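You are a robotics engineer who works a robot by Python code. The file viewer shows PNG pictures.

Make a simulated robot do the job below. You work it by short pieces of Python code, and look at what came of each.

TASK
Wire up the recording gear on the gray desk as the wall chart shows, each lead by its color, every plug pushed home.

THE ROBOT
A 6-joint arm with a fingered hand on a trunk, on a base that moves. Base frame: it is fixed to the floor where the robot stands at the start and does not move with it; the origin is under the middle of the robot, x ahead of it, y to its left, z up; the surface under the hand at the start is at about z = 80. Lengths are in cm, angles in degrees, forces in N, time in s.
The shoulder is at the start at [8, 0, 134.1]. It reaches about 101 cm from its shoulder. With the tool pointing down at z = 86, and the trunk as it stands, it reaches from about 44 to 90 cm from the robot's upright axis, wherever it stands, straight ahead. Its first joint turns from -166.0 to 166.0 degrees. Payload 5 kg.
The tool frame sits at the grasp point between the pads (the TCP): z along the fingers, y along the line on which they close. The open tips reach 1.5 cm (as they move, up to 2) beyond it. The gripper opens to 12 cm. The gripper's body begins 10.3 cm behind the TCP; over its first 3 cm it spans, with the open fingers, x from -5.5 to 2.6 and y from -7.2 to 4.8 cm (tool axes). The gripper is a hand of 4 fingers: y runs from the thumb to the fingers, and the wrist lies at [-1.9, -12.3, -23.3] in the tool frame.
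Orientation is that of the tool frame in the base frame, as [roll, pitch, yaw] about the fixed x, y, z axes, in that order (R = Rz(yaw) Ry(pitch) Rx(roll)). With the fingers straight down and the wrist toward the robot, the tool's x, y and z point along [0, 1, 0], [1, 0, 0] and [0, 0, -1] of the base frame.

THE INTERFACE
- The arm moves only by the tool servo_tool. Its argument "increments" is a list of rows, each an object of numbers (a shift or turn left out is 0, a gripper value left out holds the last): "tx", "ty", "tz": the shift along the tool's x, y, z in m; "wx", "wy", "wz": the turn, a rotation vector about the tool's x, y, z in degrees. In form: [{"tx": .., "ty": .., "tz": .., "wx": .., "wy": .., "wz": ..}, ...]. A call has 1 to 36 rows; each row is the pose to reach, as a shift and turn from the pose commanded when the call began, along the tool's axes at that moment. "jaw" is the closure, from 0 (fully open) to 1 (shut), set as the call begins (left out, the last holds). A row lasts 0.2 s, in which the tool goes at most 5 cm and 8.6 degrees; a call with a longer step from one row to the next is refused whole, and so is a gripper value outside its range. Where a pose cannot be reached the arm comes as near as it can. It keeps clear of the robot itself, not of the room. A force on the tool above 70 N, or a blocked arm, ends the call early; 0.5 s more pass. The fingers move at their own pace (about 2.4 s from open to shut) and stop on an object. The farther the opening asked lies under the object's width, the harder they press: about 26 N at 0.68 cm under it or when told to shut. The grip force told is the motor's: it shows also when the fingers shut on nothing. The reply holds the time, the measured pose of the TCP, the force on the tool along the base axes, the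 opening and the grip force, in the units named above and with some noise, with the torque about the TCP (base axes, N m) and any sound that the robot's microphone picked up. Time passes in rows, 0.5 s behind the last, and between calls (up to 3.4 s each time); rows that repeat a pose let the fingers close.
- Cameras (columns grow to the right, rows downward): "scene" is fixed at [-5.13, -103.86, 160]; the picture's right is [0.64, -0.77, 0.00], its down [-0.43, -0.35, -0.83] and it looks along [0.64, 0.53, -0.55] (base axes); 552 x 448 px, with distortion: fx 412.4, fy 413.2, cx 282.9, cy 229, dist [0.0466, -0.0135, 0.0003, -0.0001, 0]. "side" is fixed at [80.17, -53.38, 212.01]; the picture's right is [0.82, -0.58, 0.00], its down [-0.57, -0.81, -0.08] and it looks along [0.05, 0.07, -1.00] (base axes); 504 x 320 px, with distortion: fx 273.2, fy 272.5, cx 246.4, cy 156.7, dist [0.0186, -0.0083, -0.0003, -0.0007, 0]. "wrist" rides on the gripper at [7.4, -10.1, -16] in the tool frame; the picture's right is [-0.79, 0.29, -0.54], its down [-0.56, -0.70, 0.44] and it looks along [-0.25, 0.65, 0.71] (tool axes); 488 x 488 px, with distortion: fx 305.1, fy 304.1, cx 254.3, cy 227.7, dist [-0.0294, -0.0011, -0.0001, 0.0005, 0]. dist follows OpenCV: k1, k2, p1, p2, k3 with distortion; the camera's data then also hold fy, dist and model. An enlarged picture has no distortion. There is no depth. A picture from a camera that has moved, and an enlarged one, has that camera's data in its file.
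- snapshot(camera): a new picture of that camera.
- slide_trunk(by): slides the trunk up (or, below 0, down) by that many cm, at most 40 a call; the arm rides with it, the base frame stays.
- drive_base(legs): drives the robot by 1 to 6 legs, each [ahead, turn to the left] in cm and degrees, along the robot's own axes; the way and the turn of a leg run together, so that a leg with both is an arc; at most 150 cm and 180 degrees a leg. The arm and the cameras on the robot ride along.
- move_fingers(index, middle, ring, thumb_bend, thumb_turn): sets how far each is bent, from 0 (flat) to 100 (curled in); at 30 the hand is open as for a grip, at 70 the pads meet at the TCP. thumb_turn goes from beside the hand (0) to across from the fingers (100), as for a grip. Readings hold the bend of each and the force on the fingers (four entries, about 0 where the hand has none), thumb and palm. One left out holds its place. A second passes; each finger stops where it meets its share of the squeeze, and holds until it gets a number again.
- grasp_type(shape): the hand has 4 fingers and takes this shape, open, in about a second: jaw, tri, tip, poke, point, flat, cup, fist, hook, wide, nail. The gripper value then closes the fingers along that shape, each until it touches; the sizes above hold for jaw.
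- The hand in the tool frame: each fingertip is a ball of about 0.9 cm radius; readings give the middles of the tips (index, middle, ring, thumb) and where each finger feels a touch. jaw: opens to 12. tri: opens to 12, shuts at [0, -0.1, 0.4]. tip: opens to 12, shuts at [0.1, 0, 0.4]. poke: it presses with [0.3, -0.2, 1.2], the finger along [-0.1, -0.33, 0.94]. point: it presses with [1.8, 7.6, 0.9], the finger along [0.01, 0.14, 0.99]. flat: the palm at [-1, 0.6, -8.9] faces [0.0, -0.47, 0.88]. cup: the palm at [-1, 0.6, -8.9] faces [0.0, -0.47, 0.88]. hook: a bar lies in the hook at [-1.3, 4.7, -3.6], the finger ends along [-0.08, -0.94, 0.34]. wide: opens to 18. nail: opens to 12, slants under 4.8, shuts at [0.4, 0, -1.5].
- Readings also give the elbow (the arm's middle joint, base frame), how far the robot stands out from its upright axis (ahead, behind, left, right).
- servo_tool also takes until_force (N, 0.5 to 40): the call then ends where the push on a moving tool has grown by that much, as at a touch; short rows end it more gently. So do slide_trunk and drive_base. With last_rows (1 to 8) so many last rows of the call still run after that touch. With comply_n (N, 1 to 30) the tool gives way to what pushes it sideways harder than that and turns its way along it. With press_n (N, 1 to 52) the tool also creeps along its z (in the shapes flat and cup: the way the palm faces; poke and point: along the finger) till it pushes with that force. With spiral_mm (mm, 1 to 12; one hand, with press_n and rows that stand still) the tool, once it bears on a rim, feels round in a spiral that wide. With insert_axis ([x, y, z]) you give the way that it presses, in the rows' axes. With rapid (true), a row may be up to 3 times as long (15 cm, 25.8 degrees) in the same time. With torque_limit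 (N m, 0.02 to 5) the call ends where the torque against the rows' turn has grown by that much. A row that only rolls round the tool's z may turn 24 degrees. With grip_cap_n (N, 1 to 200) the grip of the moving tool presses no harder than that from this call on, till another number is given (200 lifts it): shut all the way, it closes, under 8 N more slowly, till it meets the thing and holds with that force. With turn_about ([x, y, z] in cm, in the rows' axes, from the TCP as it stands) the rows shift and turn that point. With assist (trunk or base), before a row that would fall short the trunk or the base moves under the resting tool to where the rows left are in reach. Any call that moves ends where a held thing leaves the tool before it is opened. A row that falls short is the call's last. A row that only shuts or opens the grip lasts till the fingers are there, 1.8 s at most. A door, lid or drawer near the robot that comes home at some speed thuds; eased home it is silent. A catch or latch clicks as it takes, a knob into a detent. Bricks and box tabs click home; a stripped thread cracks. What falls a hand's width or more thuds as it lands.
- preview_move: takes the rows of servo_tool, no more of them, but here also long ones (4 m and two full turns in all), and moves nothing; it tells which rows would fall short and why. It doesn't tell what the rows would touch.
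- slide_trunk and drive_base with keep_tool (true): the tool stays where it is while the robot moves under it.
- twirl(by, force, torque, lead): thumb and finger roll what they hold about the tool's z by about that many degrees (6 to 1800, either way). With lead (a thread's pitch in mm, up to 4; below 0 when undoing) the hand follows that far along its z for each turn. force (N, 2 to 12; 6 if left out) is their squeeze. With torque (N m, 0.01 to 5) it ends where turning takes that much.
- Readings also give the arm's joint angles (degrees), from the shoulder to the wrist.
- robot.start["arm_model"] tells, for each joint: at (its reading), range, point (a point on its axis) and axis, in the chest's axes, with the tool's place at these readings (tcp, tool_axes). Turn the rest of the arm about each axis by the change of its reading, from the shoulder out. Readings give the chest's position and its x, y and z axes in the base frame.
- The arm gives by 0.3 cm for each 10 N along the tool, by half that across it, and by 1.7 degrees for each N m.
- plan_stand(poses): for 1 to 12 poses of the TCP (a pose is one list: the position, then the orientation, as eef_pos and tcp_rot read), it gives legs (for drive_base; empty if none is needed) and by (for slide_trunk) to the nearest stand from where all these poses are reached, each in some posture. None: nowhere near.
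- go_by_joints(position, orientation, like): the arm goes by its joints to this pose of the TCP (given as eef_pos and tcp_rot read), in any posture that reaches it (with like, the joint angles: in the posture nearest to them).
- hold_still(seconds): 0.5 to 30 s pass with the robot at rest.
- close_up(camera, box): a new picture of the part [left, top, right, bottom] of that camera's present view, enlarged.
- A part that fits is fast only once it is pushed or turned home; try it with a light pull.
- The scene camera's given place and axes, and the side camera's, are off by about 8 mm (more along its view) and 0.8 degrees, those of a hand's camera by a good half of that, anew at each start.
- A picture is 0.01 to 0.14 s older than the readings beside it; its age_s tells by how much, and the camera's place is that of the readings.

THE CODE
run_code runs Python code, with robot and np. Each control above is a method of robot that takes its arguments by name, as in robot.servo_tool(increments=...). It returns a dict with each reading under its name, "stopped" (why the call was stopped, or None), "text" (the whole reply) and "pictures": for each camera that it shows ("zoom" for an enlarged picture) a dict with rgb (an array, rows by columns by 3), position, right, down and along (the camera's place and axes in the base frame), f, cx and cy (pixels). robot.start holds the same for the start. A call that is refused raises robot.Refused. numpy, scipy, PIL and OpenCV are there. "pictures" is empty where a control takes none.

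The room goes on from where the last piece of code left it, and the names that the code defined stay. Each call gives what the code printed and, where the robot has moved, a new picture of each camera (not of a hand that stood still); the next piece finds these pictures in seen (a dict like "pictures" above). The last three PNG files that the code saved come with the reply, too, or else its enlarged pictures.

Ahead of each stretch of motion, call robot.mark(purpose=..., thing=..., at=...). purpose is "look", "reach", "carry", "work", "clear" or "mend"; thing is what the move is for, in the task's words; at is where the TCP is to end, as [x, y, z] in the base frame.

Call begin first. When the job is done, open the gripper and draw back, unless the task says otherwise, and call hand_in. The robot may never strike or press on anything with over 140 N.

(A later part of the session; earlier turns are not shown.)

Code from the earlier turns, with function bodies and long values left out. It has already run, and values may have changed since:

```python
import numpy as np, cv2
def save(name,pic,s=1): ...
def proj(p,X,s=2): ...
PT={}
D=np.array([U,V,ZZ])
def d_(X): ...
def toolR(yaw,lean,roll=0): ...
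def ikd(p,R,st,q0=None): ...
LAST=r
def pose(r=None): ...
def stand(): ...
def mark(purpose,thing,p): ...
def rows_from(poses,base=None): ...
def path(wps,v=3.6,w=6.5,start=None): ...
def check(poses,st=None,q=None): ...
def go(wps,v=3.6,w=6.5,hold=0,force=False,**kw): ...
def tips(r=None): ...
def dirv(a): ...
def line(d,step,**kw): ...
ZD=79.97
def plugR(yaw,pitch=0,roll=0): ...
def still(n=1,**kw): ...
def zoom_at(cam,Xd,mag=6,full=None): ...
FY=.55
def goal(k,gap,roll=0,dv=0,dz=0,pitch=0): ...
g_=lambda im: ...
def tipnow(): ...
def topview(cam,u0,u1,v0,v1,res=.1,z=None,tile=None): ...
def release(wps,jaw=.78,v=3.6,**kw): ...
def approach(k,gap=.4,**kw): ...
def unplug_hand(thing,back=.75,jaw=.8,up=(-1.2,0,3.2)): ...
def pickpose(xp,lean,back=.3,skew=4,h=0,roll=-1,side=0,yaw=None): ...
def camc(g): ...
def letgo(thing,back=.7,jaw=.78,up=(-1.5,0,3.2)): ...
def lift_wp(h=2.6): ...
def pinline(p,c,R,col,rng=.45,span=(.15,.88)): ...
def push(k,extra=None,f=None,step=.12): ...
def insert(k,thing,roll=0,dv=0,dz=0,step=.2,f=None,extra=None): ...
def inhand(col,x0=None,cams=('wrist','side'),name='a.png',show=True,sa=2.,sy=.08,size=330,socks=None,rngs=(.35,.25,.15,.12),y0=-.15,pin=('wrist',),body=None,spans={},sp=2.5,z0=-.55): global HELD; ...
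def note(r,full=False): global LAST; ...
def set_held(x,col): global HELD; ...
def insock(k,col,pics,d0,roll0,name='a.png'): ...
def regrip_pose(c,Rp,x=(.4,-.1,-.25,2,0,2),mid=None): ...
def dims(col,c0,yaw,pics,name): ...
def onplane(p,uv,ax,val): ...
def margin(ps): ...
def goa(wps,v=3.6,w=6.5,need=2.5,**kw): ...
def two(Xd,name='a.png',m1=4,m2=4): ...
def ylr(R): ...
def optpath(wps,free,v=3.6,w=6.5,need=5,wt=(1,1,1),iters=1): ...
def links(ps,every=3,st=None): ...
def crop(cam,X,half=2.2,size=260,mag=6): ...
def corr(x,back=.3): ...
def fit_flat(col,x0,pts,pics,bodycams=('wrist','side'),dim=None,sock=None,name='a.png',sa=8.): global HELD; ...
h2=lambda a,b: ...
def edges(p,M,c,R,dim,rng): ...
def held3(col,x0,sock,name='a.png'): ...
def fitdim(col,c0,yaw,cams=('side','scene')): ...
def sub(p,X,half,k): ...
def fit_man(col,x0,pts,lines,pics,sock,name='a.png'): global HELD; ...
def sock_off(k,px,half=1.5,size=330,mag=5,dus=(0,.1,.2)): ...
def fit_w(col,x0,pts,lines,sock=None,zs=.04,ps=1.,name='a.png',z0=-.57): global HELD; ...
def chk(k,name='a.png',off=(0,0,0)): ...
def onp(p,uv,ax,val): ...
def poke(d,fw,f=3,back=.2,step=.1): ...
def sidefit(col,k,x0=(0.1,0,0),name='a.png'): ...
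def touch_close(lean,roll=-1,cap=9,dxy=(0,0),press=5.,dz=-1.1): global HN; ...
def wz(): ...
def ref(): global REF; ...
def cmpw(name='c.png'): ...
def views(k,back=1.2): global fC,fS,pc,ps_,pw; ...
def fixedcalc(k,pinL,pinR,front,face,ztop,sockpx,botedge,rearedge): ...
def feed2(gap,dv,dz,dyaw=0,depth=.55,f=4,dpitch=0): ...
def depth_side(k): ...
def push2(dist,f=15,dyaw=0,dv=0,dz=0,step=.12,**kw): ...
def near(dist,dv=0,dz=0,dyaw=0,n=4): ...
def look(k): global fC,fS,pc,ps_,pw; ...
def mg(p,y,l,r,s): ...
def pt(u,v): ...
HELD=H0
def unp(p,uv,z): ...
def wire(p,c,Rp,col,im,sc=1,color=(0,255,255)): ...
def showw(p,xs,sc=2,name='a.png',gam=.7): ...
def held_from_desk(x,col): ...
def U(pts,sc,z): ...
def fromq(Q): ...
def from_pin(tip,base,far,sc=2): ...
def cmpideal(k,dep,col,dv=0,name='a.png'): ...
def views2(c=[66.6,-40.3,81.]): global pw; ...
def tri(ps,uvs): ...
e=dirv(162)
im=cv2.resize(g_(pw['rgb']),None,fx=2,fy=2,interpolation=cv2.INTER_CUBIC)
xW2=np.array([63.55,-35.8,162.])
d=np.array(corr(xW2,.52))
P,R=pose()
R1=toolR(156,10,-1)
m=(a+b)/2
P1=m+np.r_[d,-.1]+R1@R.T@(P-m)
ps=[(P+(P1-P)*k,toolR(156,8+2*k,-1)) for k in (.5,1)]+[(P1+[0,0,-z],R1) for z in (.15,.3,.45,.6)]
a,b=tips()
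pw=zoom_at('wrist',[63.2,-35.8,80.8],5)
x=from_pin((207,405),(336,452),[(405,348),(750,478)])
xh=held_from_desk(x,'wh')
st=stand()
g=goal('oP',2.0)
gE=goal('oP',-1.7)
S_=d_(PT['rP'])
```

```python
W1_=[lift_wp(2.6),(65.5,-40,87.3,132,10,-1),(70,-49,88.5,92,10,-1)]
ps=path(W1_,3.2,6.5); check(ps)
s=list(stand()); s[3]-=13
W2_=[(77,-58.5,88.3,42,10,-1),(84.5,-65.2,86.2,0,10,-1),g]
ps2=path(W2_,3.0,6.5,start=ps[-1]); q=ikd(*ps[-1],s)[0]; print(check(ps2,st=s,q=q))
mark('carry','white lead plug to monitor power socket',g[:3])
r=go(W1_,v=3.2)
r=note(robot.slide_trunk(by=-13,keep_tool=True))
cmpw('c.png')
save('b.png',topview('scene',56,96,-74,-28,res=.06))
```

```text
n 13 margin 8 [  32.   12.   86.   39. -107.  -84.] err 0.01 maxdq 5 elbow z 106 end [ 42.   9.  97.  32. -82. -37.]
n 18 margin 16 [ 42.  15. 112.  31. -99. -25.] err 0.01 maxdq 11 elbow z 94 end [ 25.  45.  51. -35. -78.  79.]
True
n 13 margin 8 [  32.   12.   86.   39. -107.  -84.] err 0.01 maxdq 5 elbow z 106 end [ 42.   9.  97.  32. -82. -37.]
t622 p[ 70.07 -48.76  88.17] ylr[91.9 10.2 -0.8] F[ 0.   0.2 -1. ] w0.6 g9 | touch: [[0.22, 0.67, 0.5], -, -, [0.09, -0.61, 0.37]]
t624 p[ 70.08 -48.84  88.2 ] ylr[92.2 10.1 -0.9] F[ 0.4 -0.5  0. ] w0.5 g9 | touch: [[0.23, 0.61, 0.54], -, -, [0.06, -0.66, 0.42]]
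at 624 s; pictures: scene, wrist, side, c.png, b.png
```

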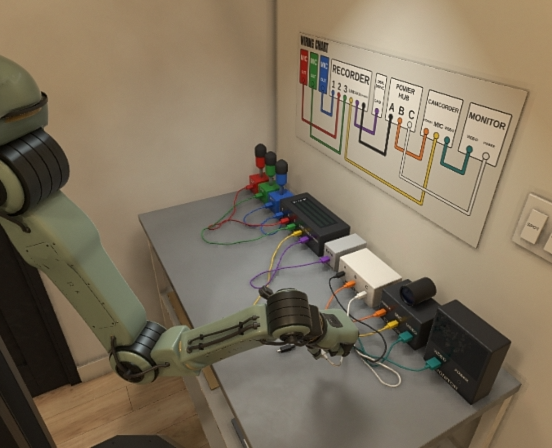

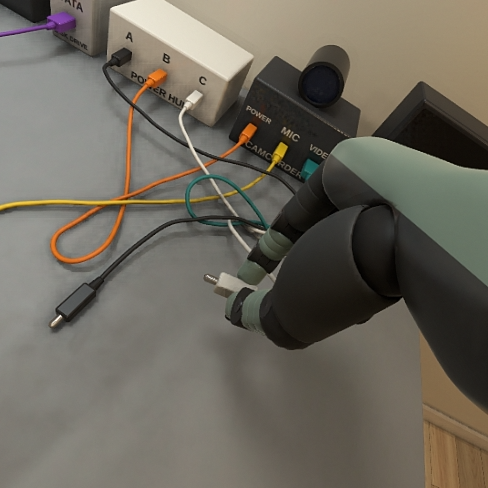

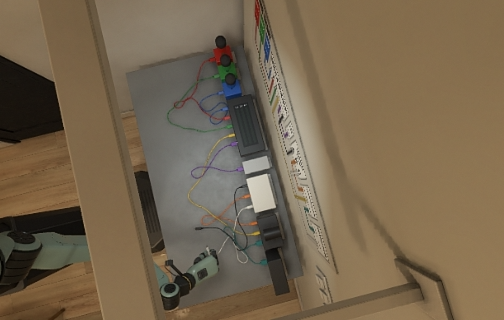

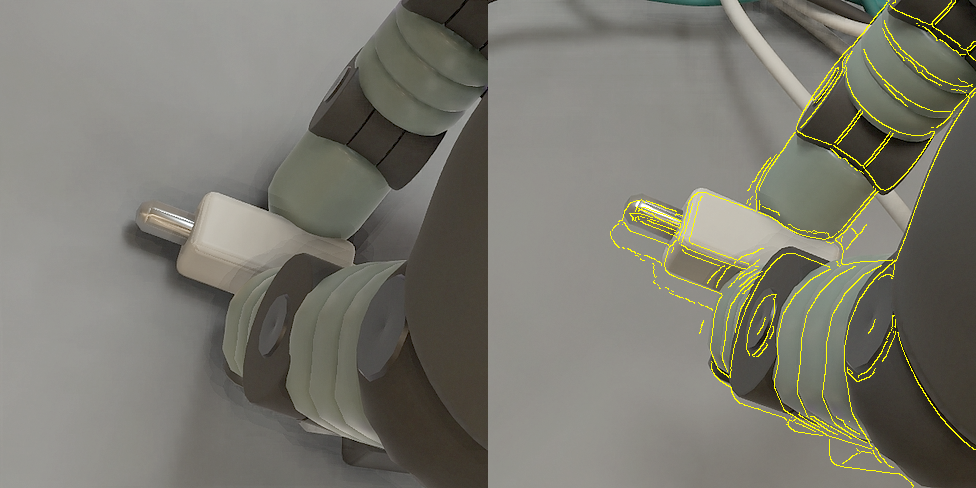

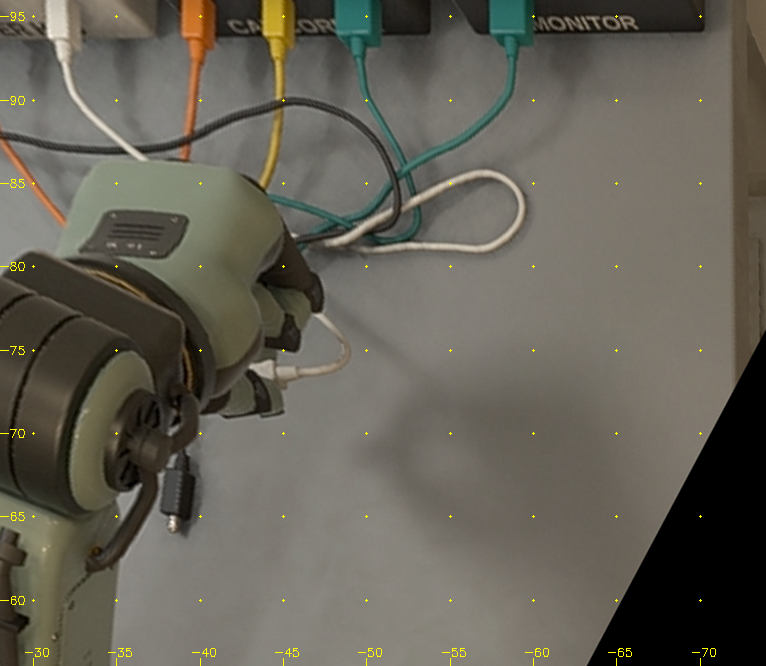

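```python
r=go(W2_,v=2.8)
cmpw('c.png')
save('b.png',topview('scene',60,96,-74,-28,res=.05))
print(tipnow()-d_(PT['oP']))
```

```text
n 18 margin 16 [ 42.  15. 111.  31. -99. -26.] err 0.00 maxdq 11 elbow z 94 end [ 25.  46.  51. -35. -78.  79.]
t628 p[ 89.2  -66.21  84.41] ylr[-7.7  9.9 -1. ] F[ 0.2  0.2 -0.2] w0.6 g9 | touch: [[0.16, 0.57, 0.52], -, -, [0.1, -0.74, 0.39]]
[-1.91  0.07 -0.03]
at 628 s; pictures: scene, wrist, side, c.png, b.png
```

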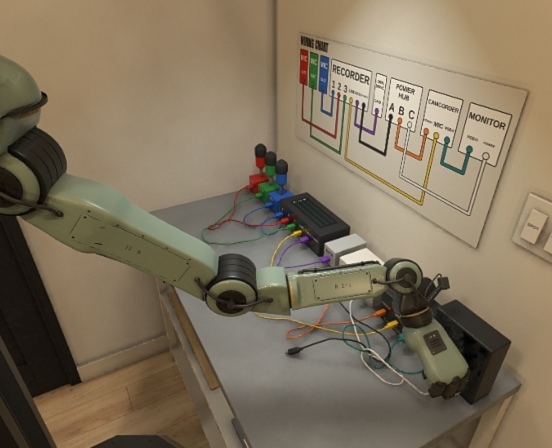

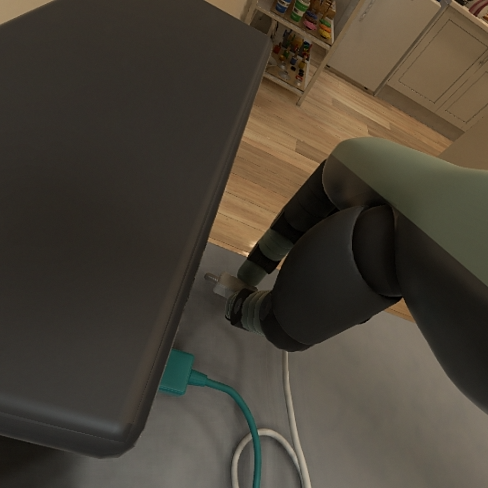

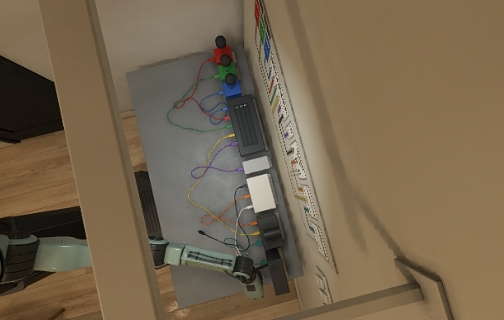

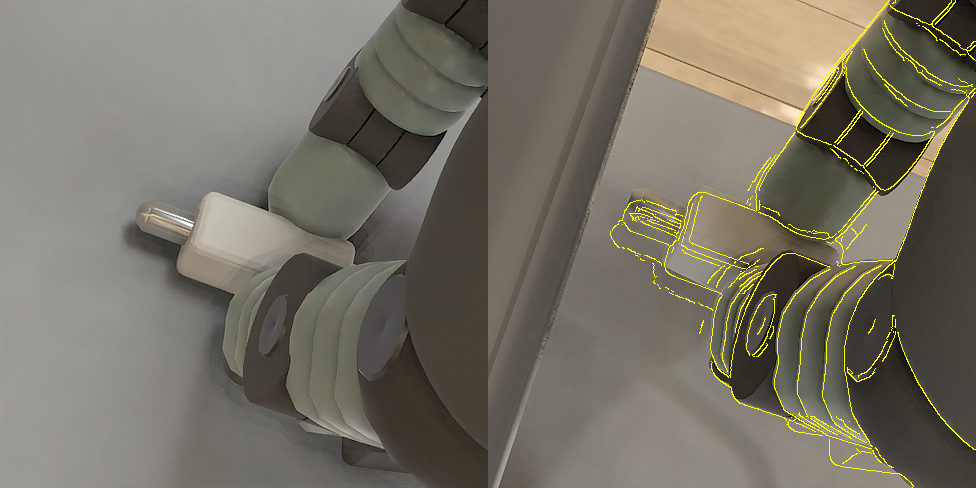

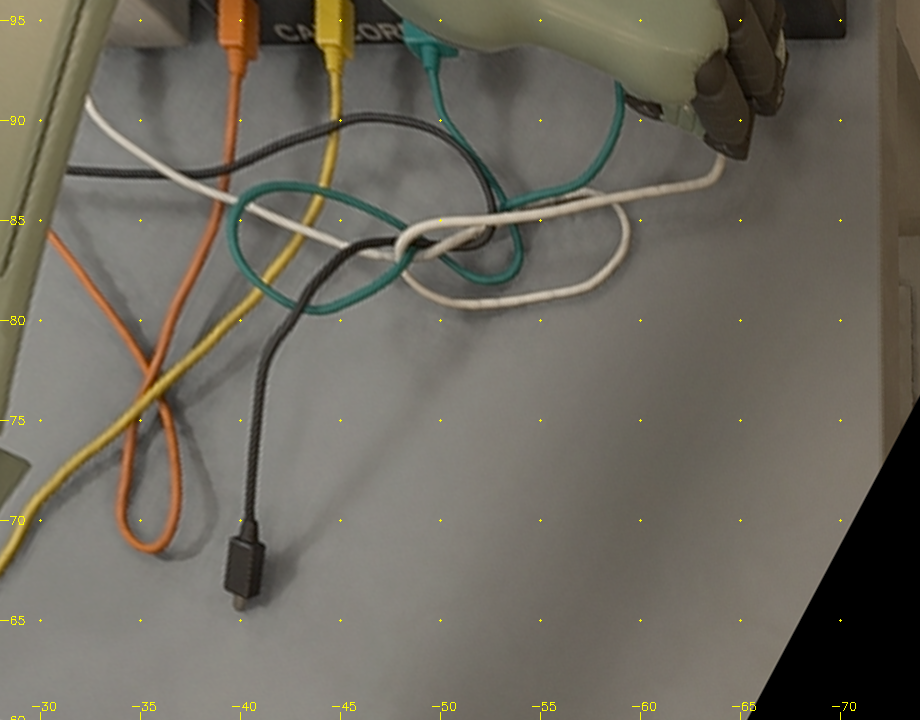

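```python
save('a.png',topview('side',84,100,-76,-54,res=.025,z=83.45))
x=inhand('wh',x0=HELD['x'],socks='oP',pin=('wrist',),body=('wrist',),cams=('wrist','side'),size=450,name='b.png',y0=-.1,z0=-.6)
```

```text
inhand [ 0.52  0.16 -0.76  2.63  3.28  7.11] line [6.1 6.9] n [0] ypr [-5.   3.2  7.1] tip-sock [-1.83  0.02 -0.13] pinres [-1.4  1.2]
at 628 s; pictures: a.png, b.png
```

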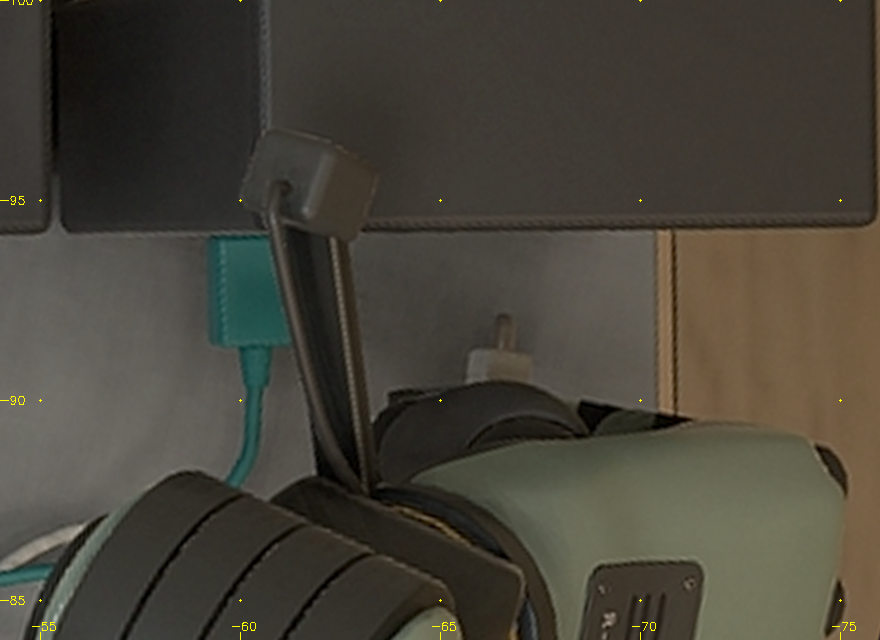

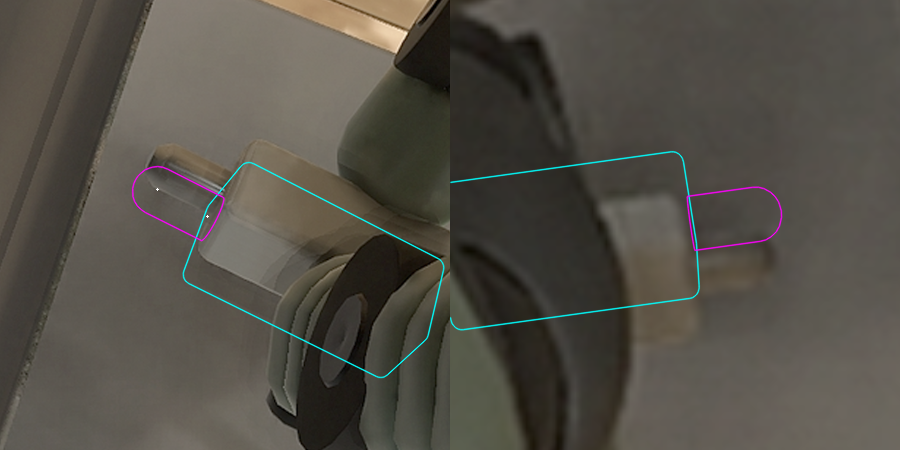

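```python
xx=xh.copy(); xx[1]-=.08; xx[3]-=2; set_held(xx,'wh'); print(tipnow()-d_(PT['oP']))
mark('work','white lead plug into monitor power socket',goal('oP',-1.0)[:3])
near(1.6,dv=.31,dz=.03,dyaw=.5)
look('oP')
```

```text
[-1.93 -0.15 -0.11]
t629 p[ 90.72 -66.03  84.41] ylr[-7.3 10.  -1. ] F[-0.5  1.2  1.3] w0.6 g9 | touch: [[0.24, 0.54, 0.52], -, -, [0.06, -0.66, 0.4]]
tip-sock [-0.41  0.05 -0.1 ]
at 629 s; pictures: scene, wrist, side, a.png
```

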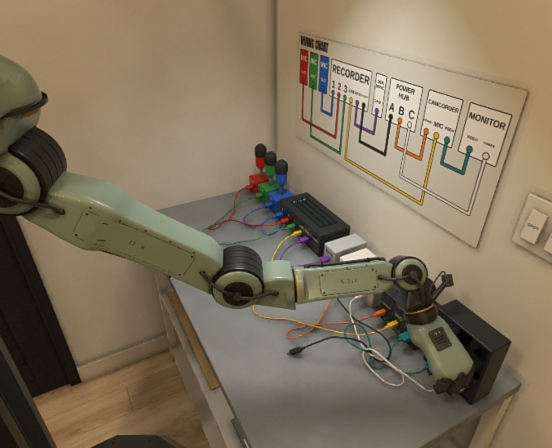

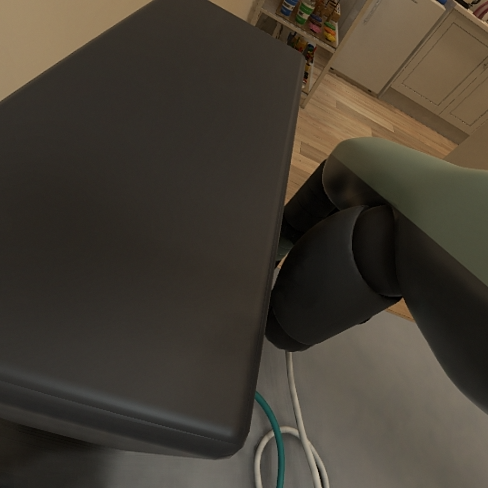

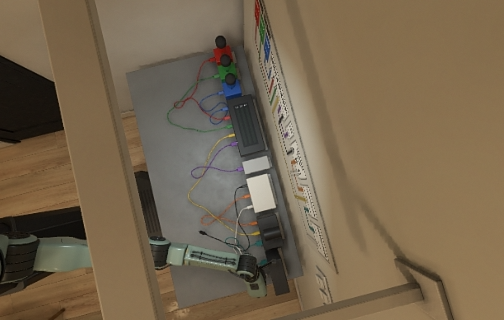

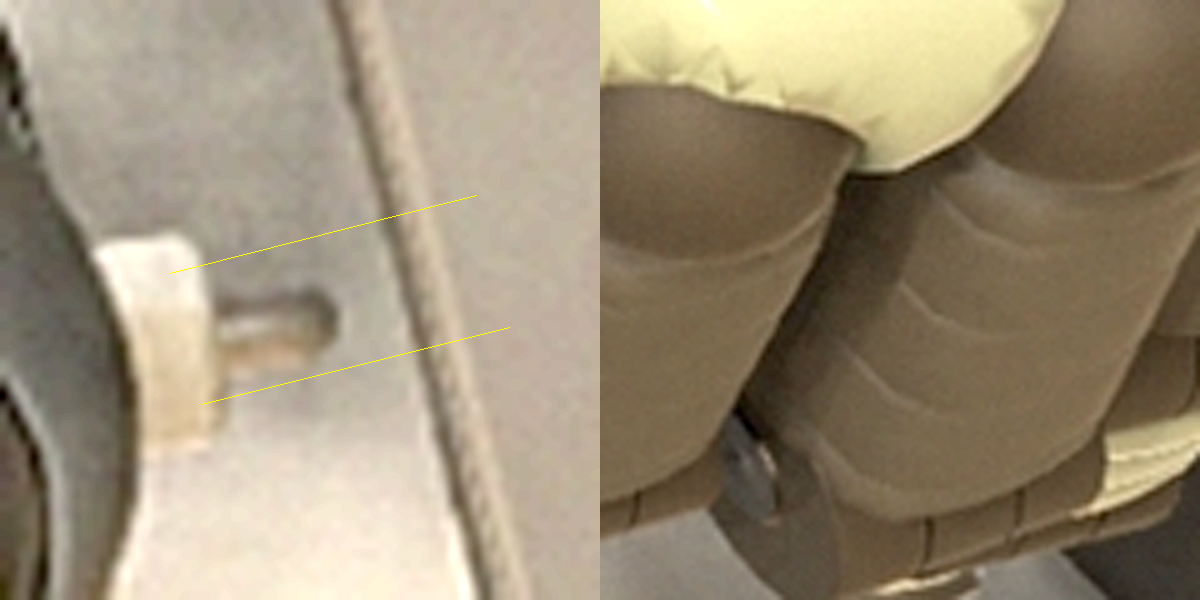

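```python
r=feed2(.5,.11,.07,dyaw=2.0,f=4.5,depth=.65)
print(tipnow()-d_(PT['oP']))
look('oP')
```

```text
t632 p[ 91.58 -65.97  84.52] ylr[-5.4  9.7 -1.3] F[-3.2  0.4 -0.4] w0.8 g9 STOP:force | touch: [[0.24, 0.55, 0.42], -, -, [0.07, -0.62, 0.35]]
[ 0.45  0.2  -0.01]
tip-sock [ 0.45  0.2  -0.01]
at 632 s; pictures: scene, wrist, side, a.png
```

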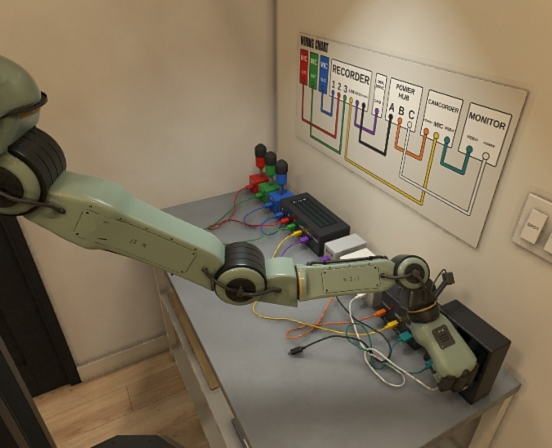

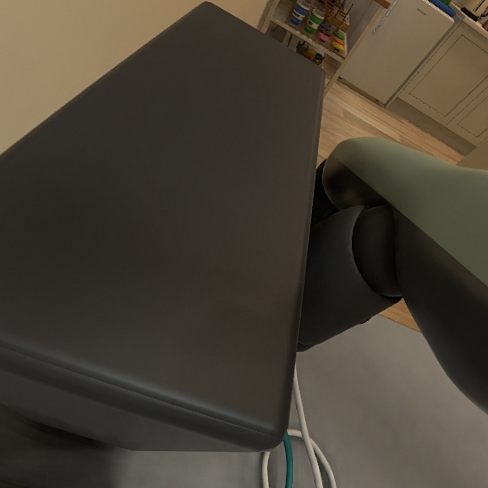

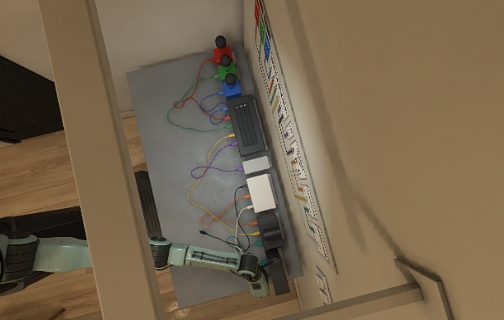

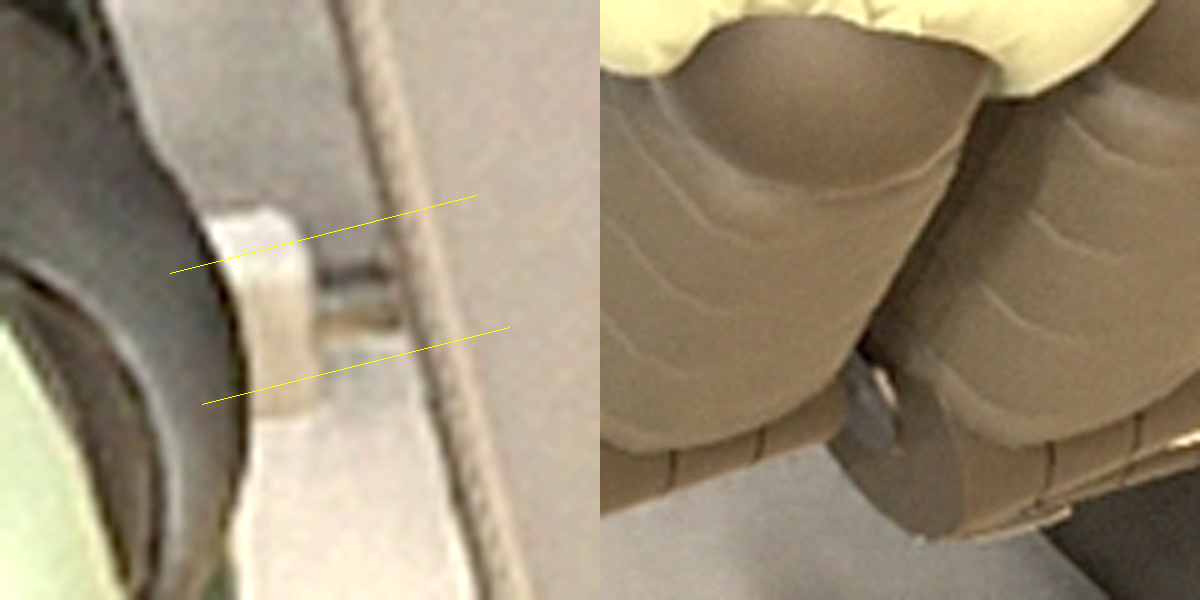

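```python
r=push2(1.3,f=13,dv=-.08,dyaw=2.0,grip_cap_n=200)
print(tipnow()-d_(PT['oP']),D@np.array(LAST['wrist_torque']))
look('oP')
```

```text
t635 p[ 91.84 -66.21  84.51] ylr[-3.9  9.4 -1.4] F[-8.1 -0.2  1.9] w0.6 g26 STOP:force | touch: [[0.23, 0.6, 0.61], -, -, [-0.16, -0.51, 0.31]]
[ 0.7   0.05 -0.03] [-0.    0.03  0.  ]
tip-sock [ 0.7   0.05 -0.03]
at 635 s; pictures: scene, wrist, side, a.png
```

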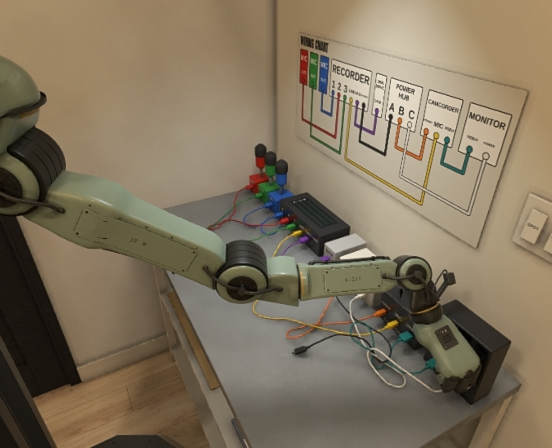

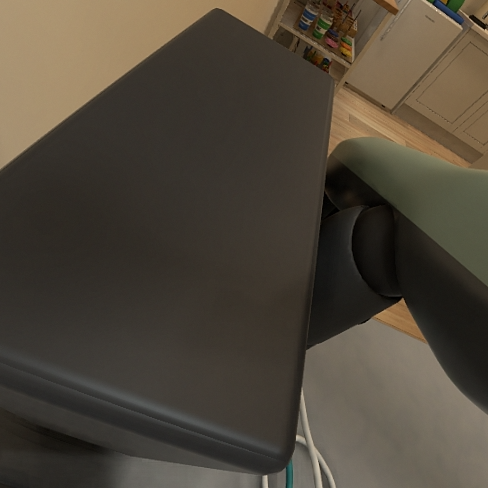

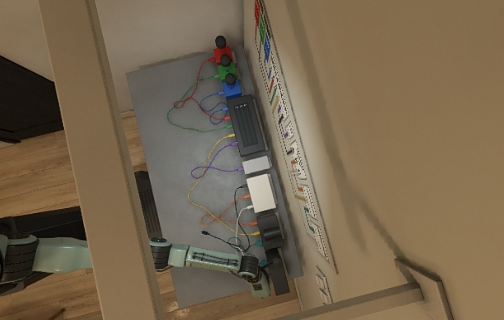

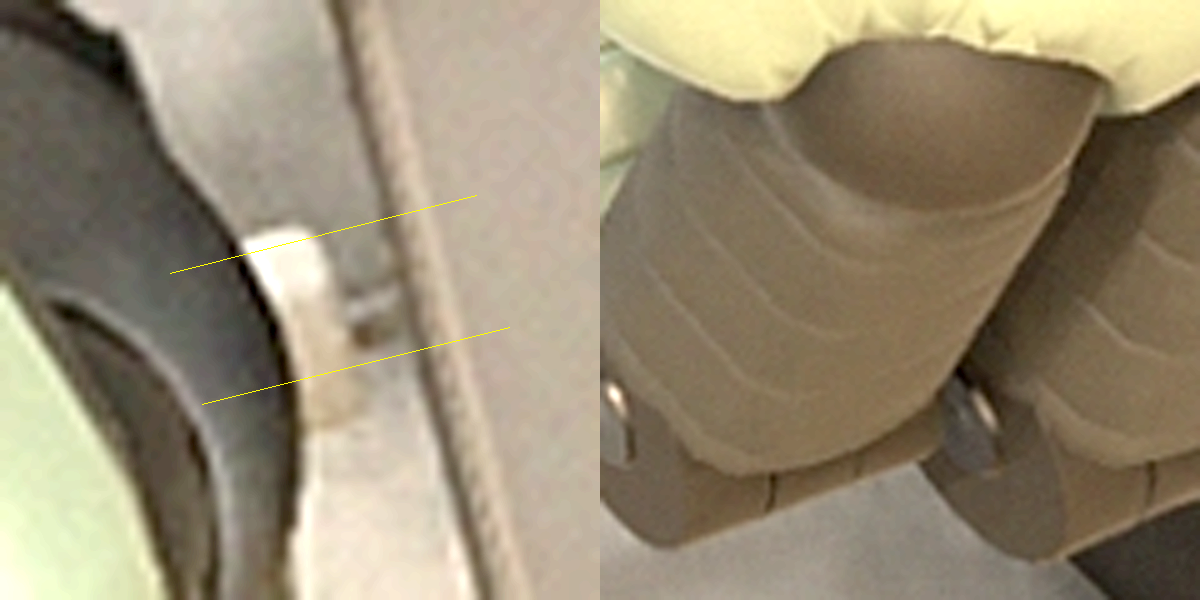

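```python
r=push2(.95,f=13,dv=.17,dz=0,step=.1)
print(tipnow()-d_(PT['oP']),D@np.array(LAST['wrist_torque']))
look('oP')
```

```text
t637 p[ 92.23 -66.11  84.6 ] ylr[-3.7  9.6 -1.3] F[-16.7  -3.8   2.9] w0.5 g26 | touch: [[0.16, 0.64, 0.55], -, -, [-0.43, -0.49, 0.28]]
[1.1  0.15 0.07] [-0.02  0.09 -0.15]
tip-sock [1.1  0.15 0.07]
at 637 s; pictures: scene, wrist, side, a.png
```

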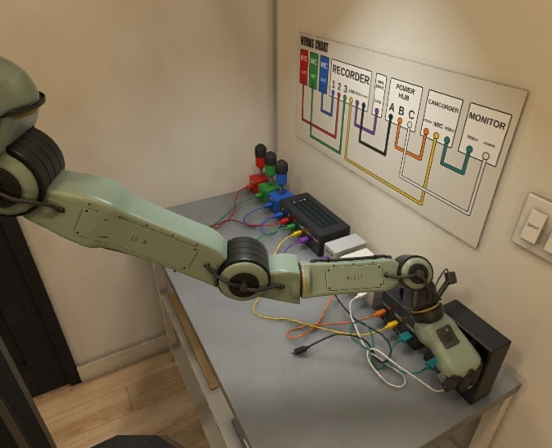

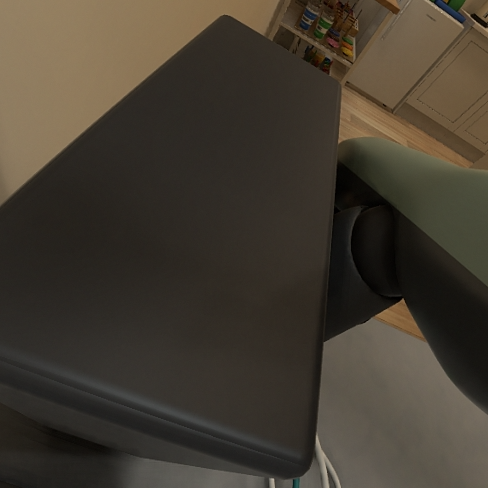

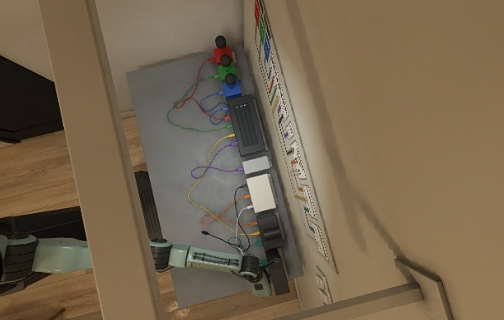

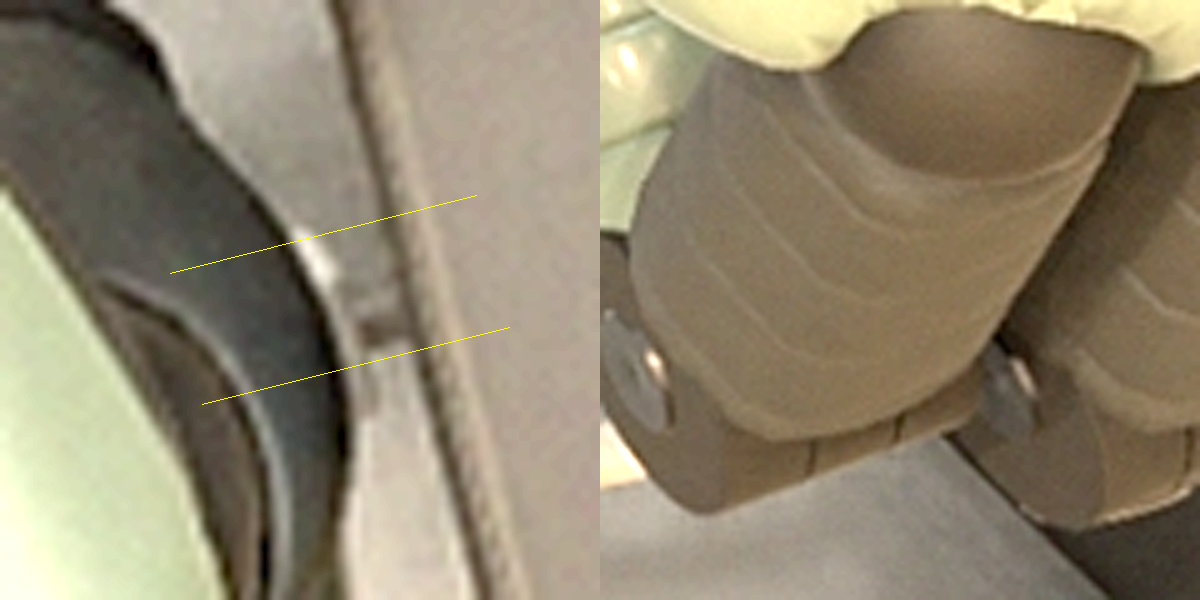

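```python
def ft(r=None):
    r=r or LAST; F=D@np.array(r['ft_force']); T=D@np.array(r['wrist_torque']); return F,T
def sockmom(k,dep=.3):
    F,T=ft(); rr=(d_(PT[k])+[dep,0,0]-pose()[0])/100; M=T-np.cross(rr,F); print('F',F.round(1),'M at socket Ncm',(100*M).round(1)); return M
sockmom('oP')
P,R=pose(); y=ylr(R); a,b=tips(); m=(a+b)/2; e=dirv(FY); ps=[]
for s,k in [(0,.4),(.02,.8),(.06,1),(.14,1),(.22,1),(.3,1)]:
    R1=toolR(y[0]-1.5*k,y[1]+2.5*k,y[2]); ps.append((m+R1@R.T@(P-m)+e*s+np.array([0,.24,-.08])*k,R1))
r=note(robot.servo_tool(increments=rows_from(ps),until_force=7))
sockmom('oP'); look('oP')
```

```text
F [-16.7  -3.8   2.9] M at socket Ncm [ 2.6 -4.  -3.6]
t638 p[ 92.51 -66.03  84.59] ylr[-5.3 11.6 -1.2] F[-16.   -4.1   1.9] w0.6 g26 | touch: [[0.11, 0.66, 0.49], -, -, [-0.45, -0.44, 0.22]]
F [-16.   -4.1   1.9] M at socket Ncm [ -2.   -9.8 -10.1]
tip-sock [1.41 0.14 0.16]
at 639 s; pictures: scene, wrist, side, a.png
```

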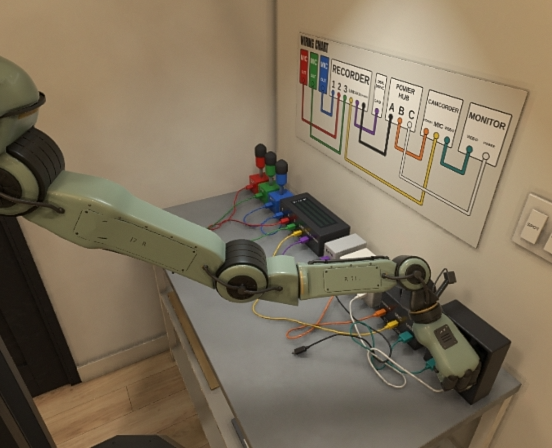

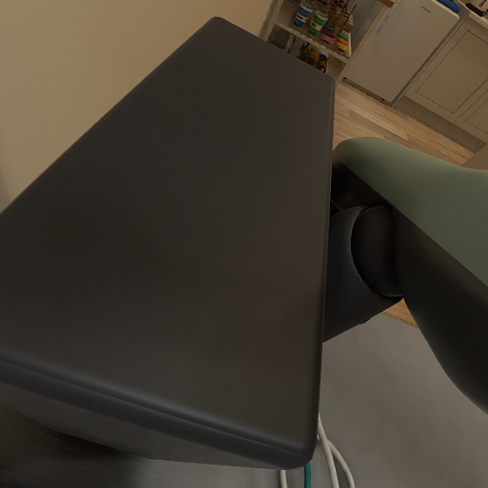

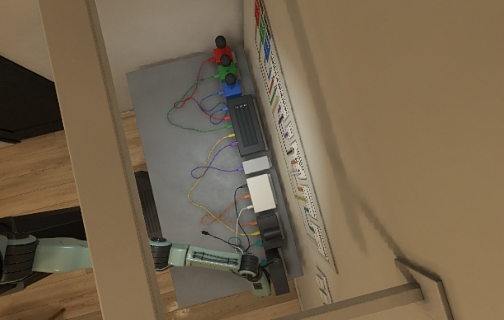

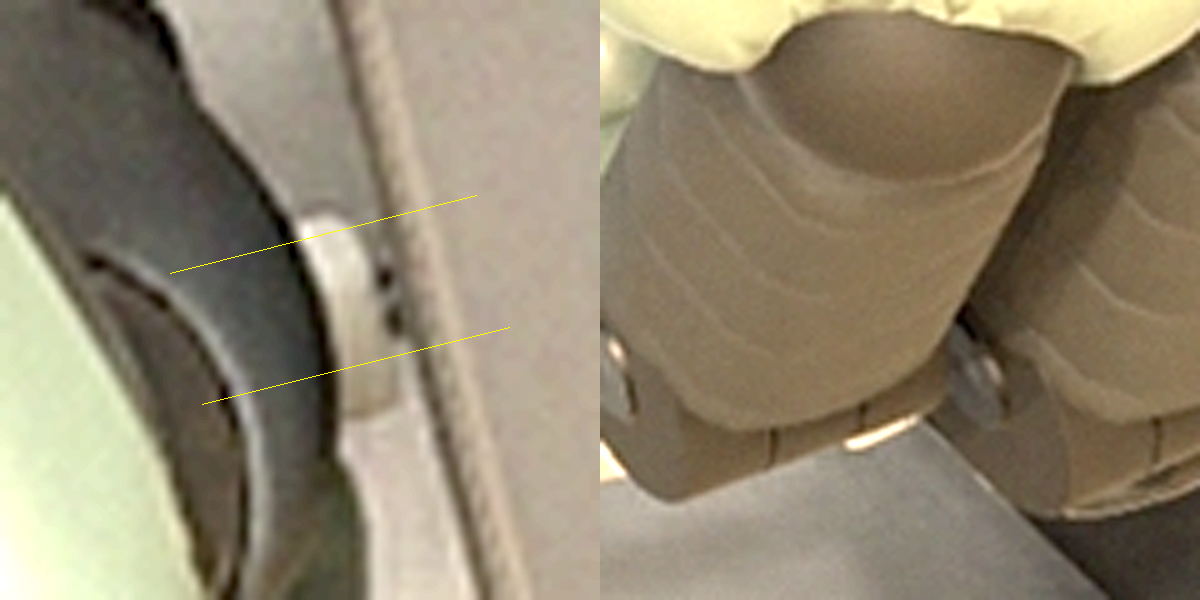

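```python
P,R=pose(); y=ylr(R); a,b=tips(); m=(a+b)/2; ps=[]
for s,k in [(.04,.5),(.1,1),(.18,1),(.26,1),(.34,1),(.42,1)]:
    R1=toolR(y[0]-1*k,y[1]+1*k,y[2]); ps.append((m+R1@R.T@(P-m)+e*s+np.array([0,.12,-.07])*k,R1))
r=note(robot.servo_tool(increments=rows_from(ps),until_force=7))
sockmom('oP'); look('oP')
```

```text
t640 p[ 92.87 -65.89  84.55] ylr[-6.5 12.7 -1.3] F[-17.9  -4.5   2. ] w0.6 g26 | touch: [[0.08, 0.76, 0.46], -, -, [-0.71, -0.26, 0.23]] | heard: snap
F [-17.9  -4.5   2. ] M at socket Ncm [ 3.8 -8.7 -5.8]
tip-sock [1.79 0.23 0.18]
at 640 s; pictures: scene, wrist, side, a.png
```

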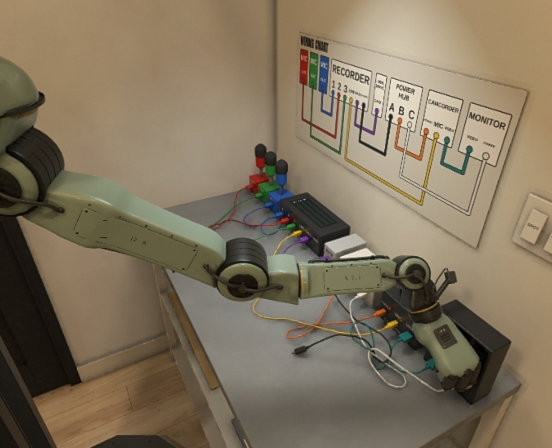

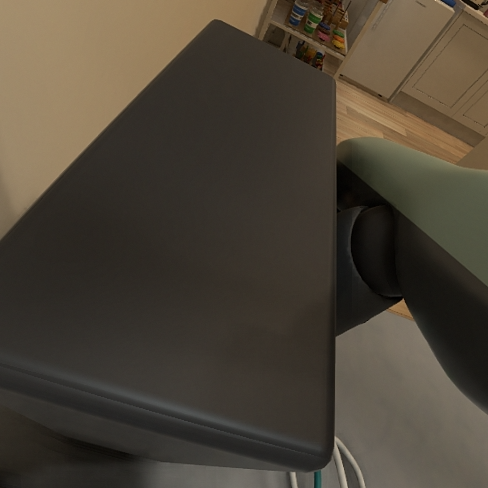

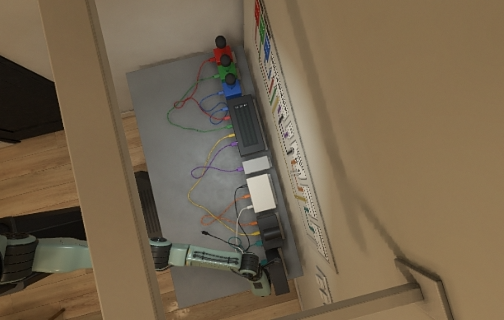

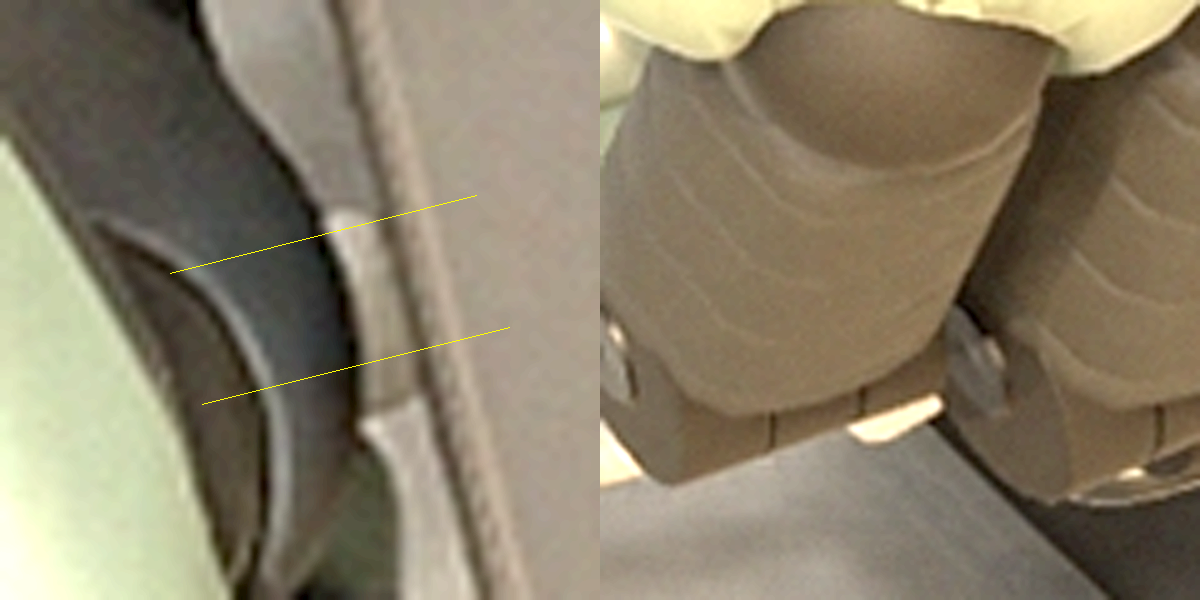

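```python
P,R=pose(); mark('clear','white lead',P+[-5,0,3])
r=line(-dirv(FY)*.95+[0,-.22,.05],.35)
P,R=pose(); y=ylr(R); r=release([tuple(P+[-4.5,0,3.2])+tuple(y)],jaw=.80,v=1.9)
save('a.png',topview('scene',62,96,-70,-18,res=.05))
save('b.png',topview('side',62,96,-70,-18,res=.05))
save('c.png',g_(zoom_at('scene',[83,-49,82],5)['rgb']))
```

```text
t641 p[ 92.72 -65.97  84.47] ylr[-6.  13.3 -1.1] F[-2.3 -3.8 -0.2] w0.6 g26 | touch: [[0.01, 0.81, 0.48], -, -, [-0.47, -0.42, 0.2]]
n 6 margin 33 [ 26.  41.  64. -32. -82.  74.] err 0.01 maxdq 7 elbow z 104 end [ 26.  41.  64. -32. -82.  74.]
t644 p[ 88.21 -65.81  87.53] ylr[-5.6 13.2 -1.3] F[0.4 1.2 0.6] w2.4 g0
at 644 s; pictures: scene, wrist, side, a.png, b.png, c.png
```

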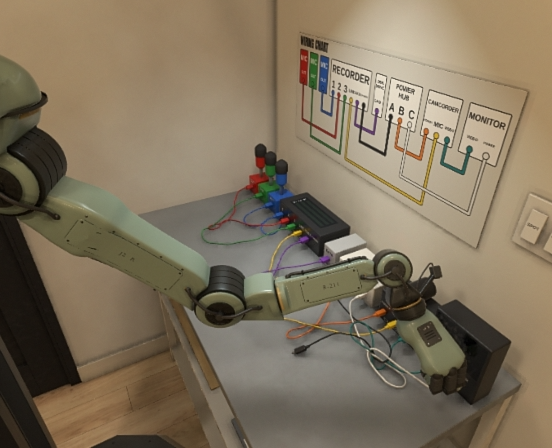

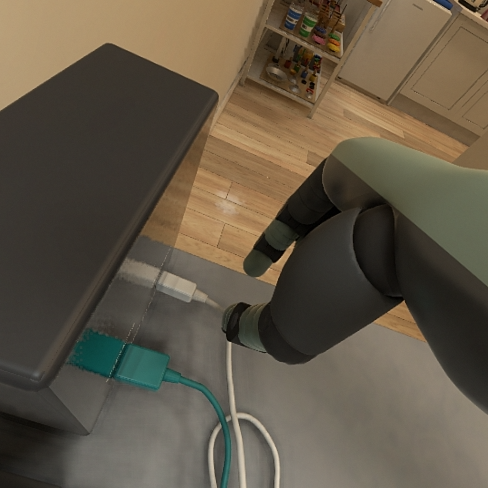

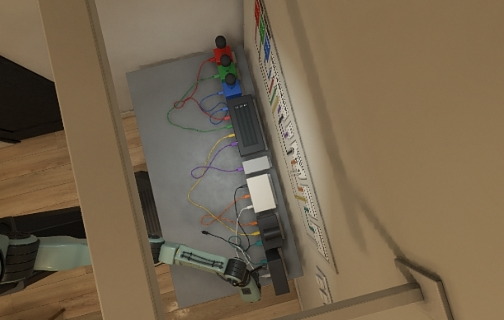

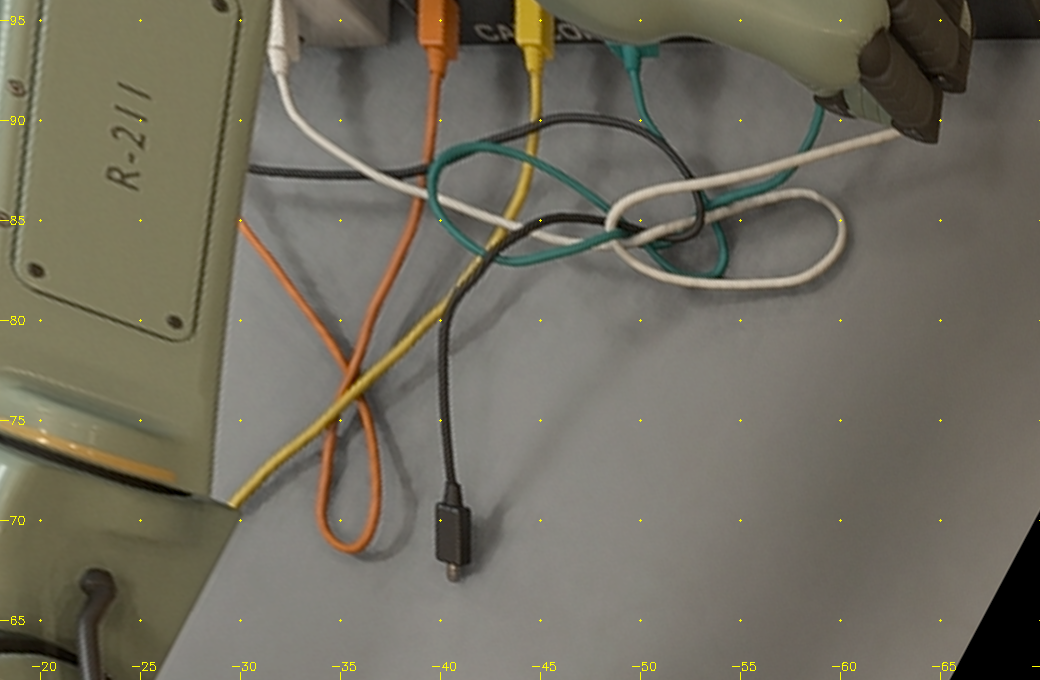

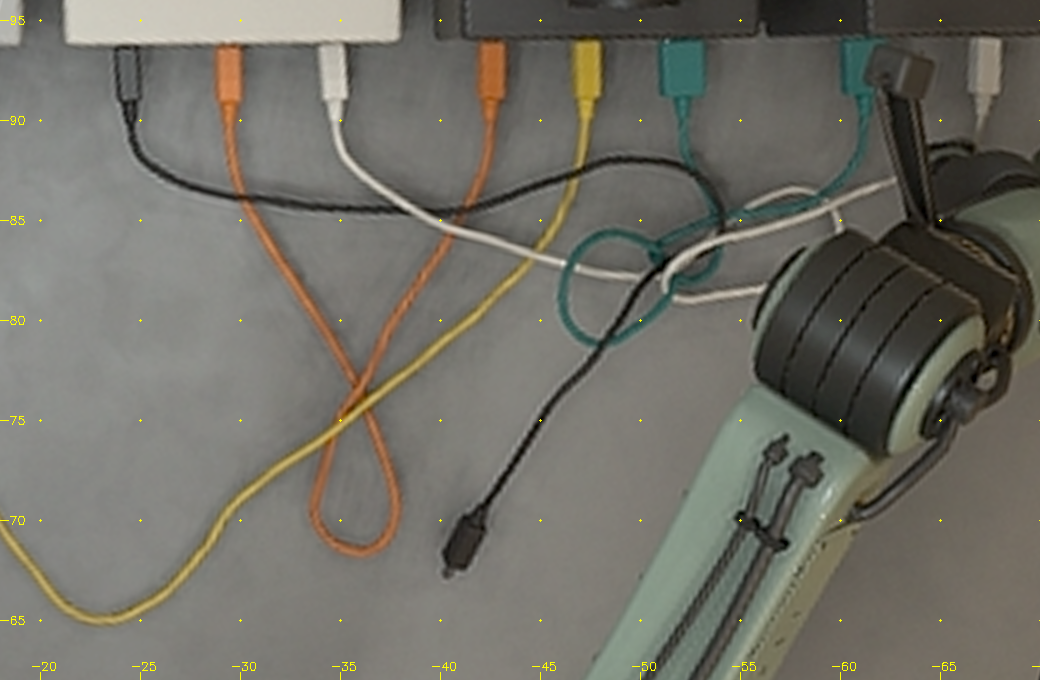

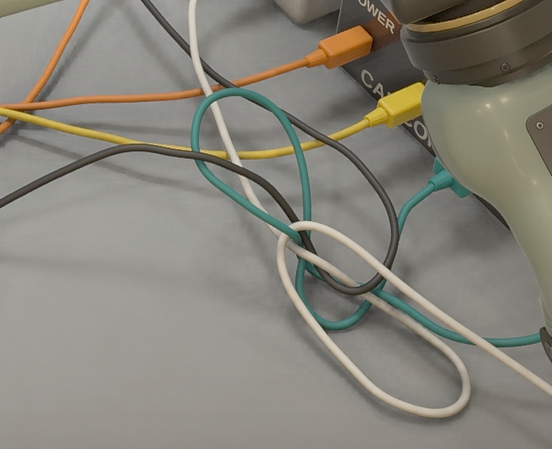

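```python
c=np.array([69.3,-41.,81.]); PS={}
ims=[]
for cam,sc in (('scene',4),('side',8)):
    p=zoom_at(cam,c,6); uv=proj(p,np.array([c])@D,1)[0]
    im=cv2.resize(g_(p['rgb']),None,fx=sc,fy=sc,interpolation=cv2.INTER_CUBIC); x0,y0=(uv*sc).astype(int)
    PS[cam]=(p,sc,x0-300,y0-300); ims.append(im[y0-300:y0+300,x0-300:x0+300])
save('a.png',np.hstack(ims))
```

```text
at 644 s; pictures: a.png
```

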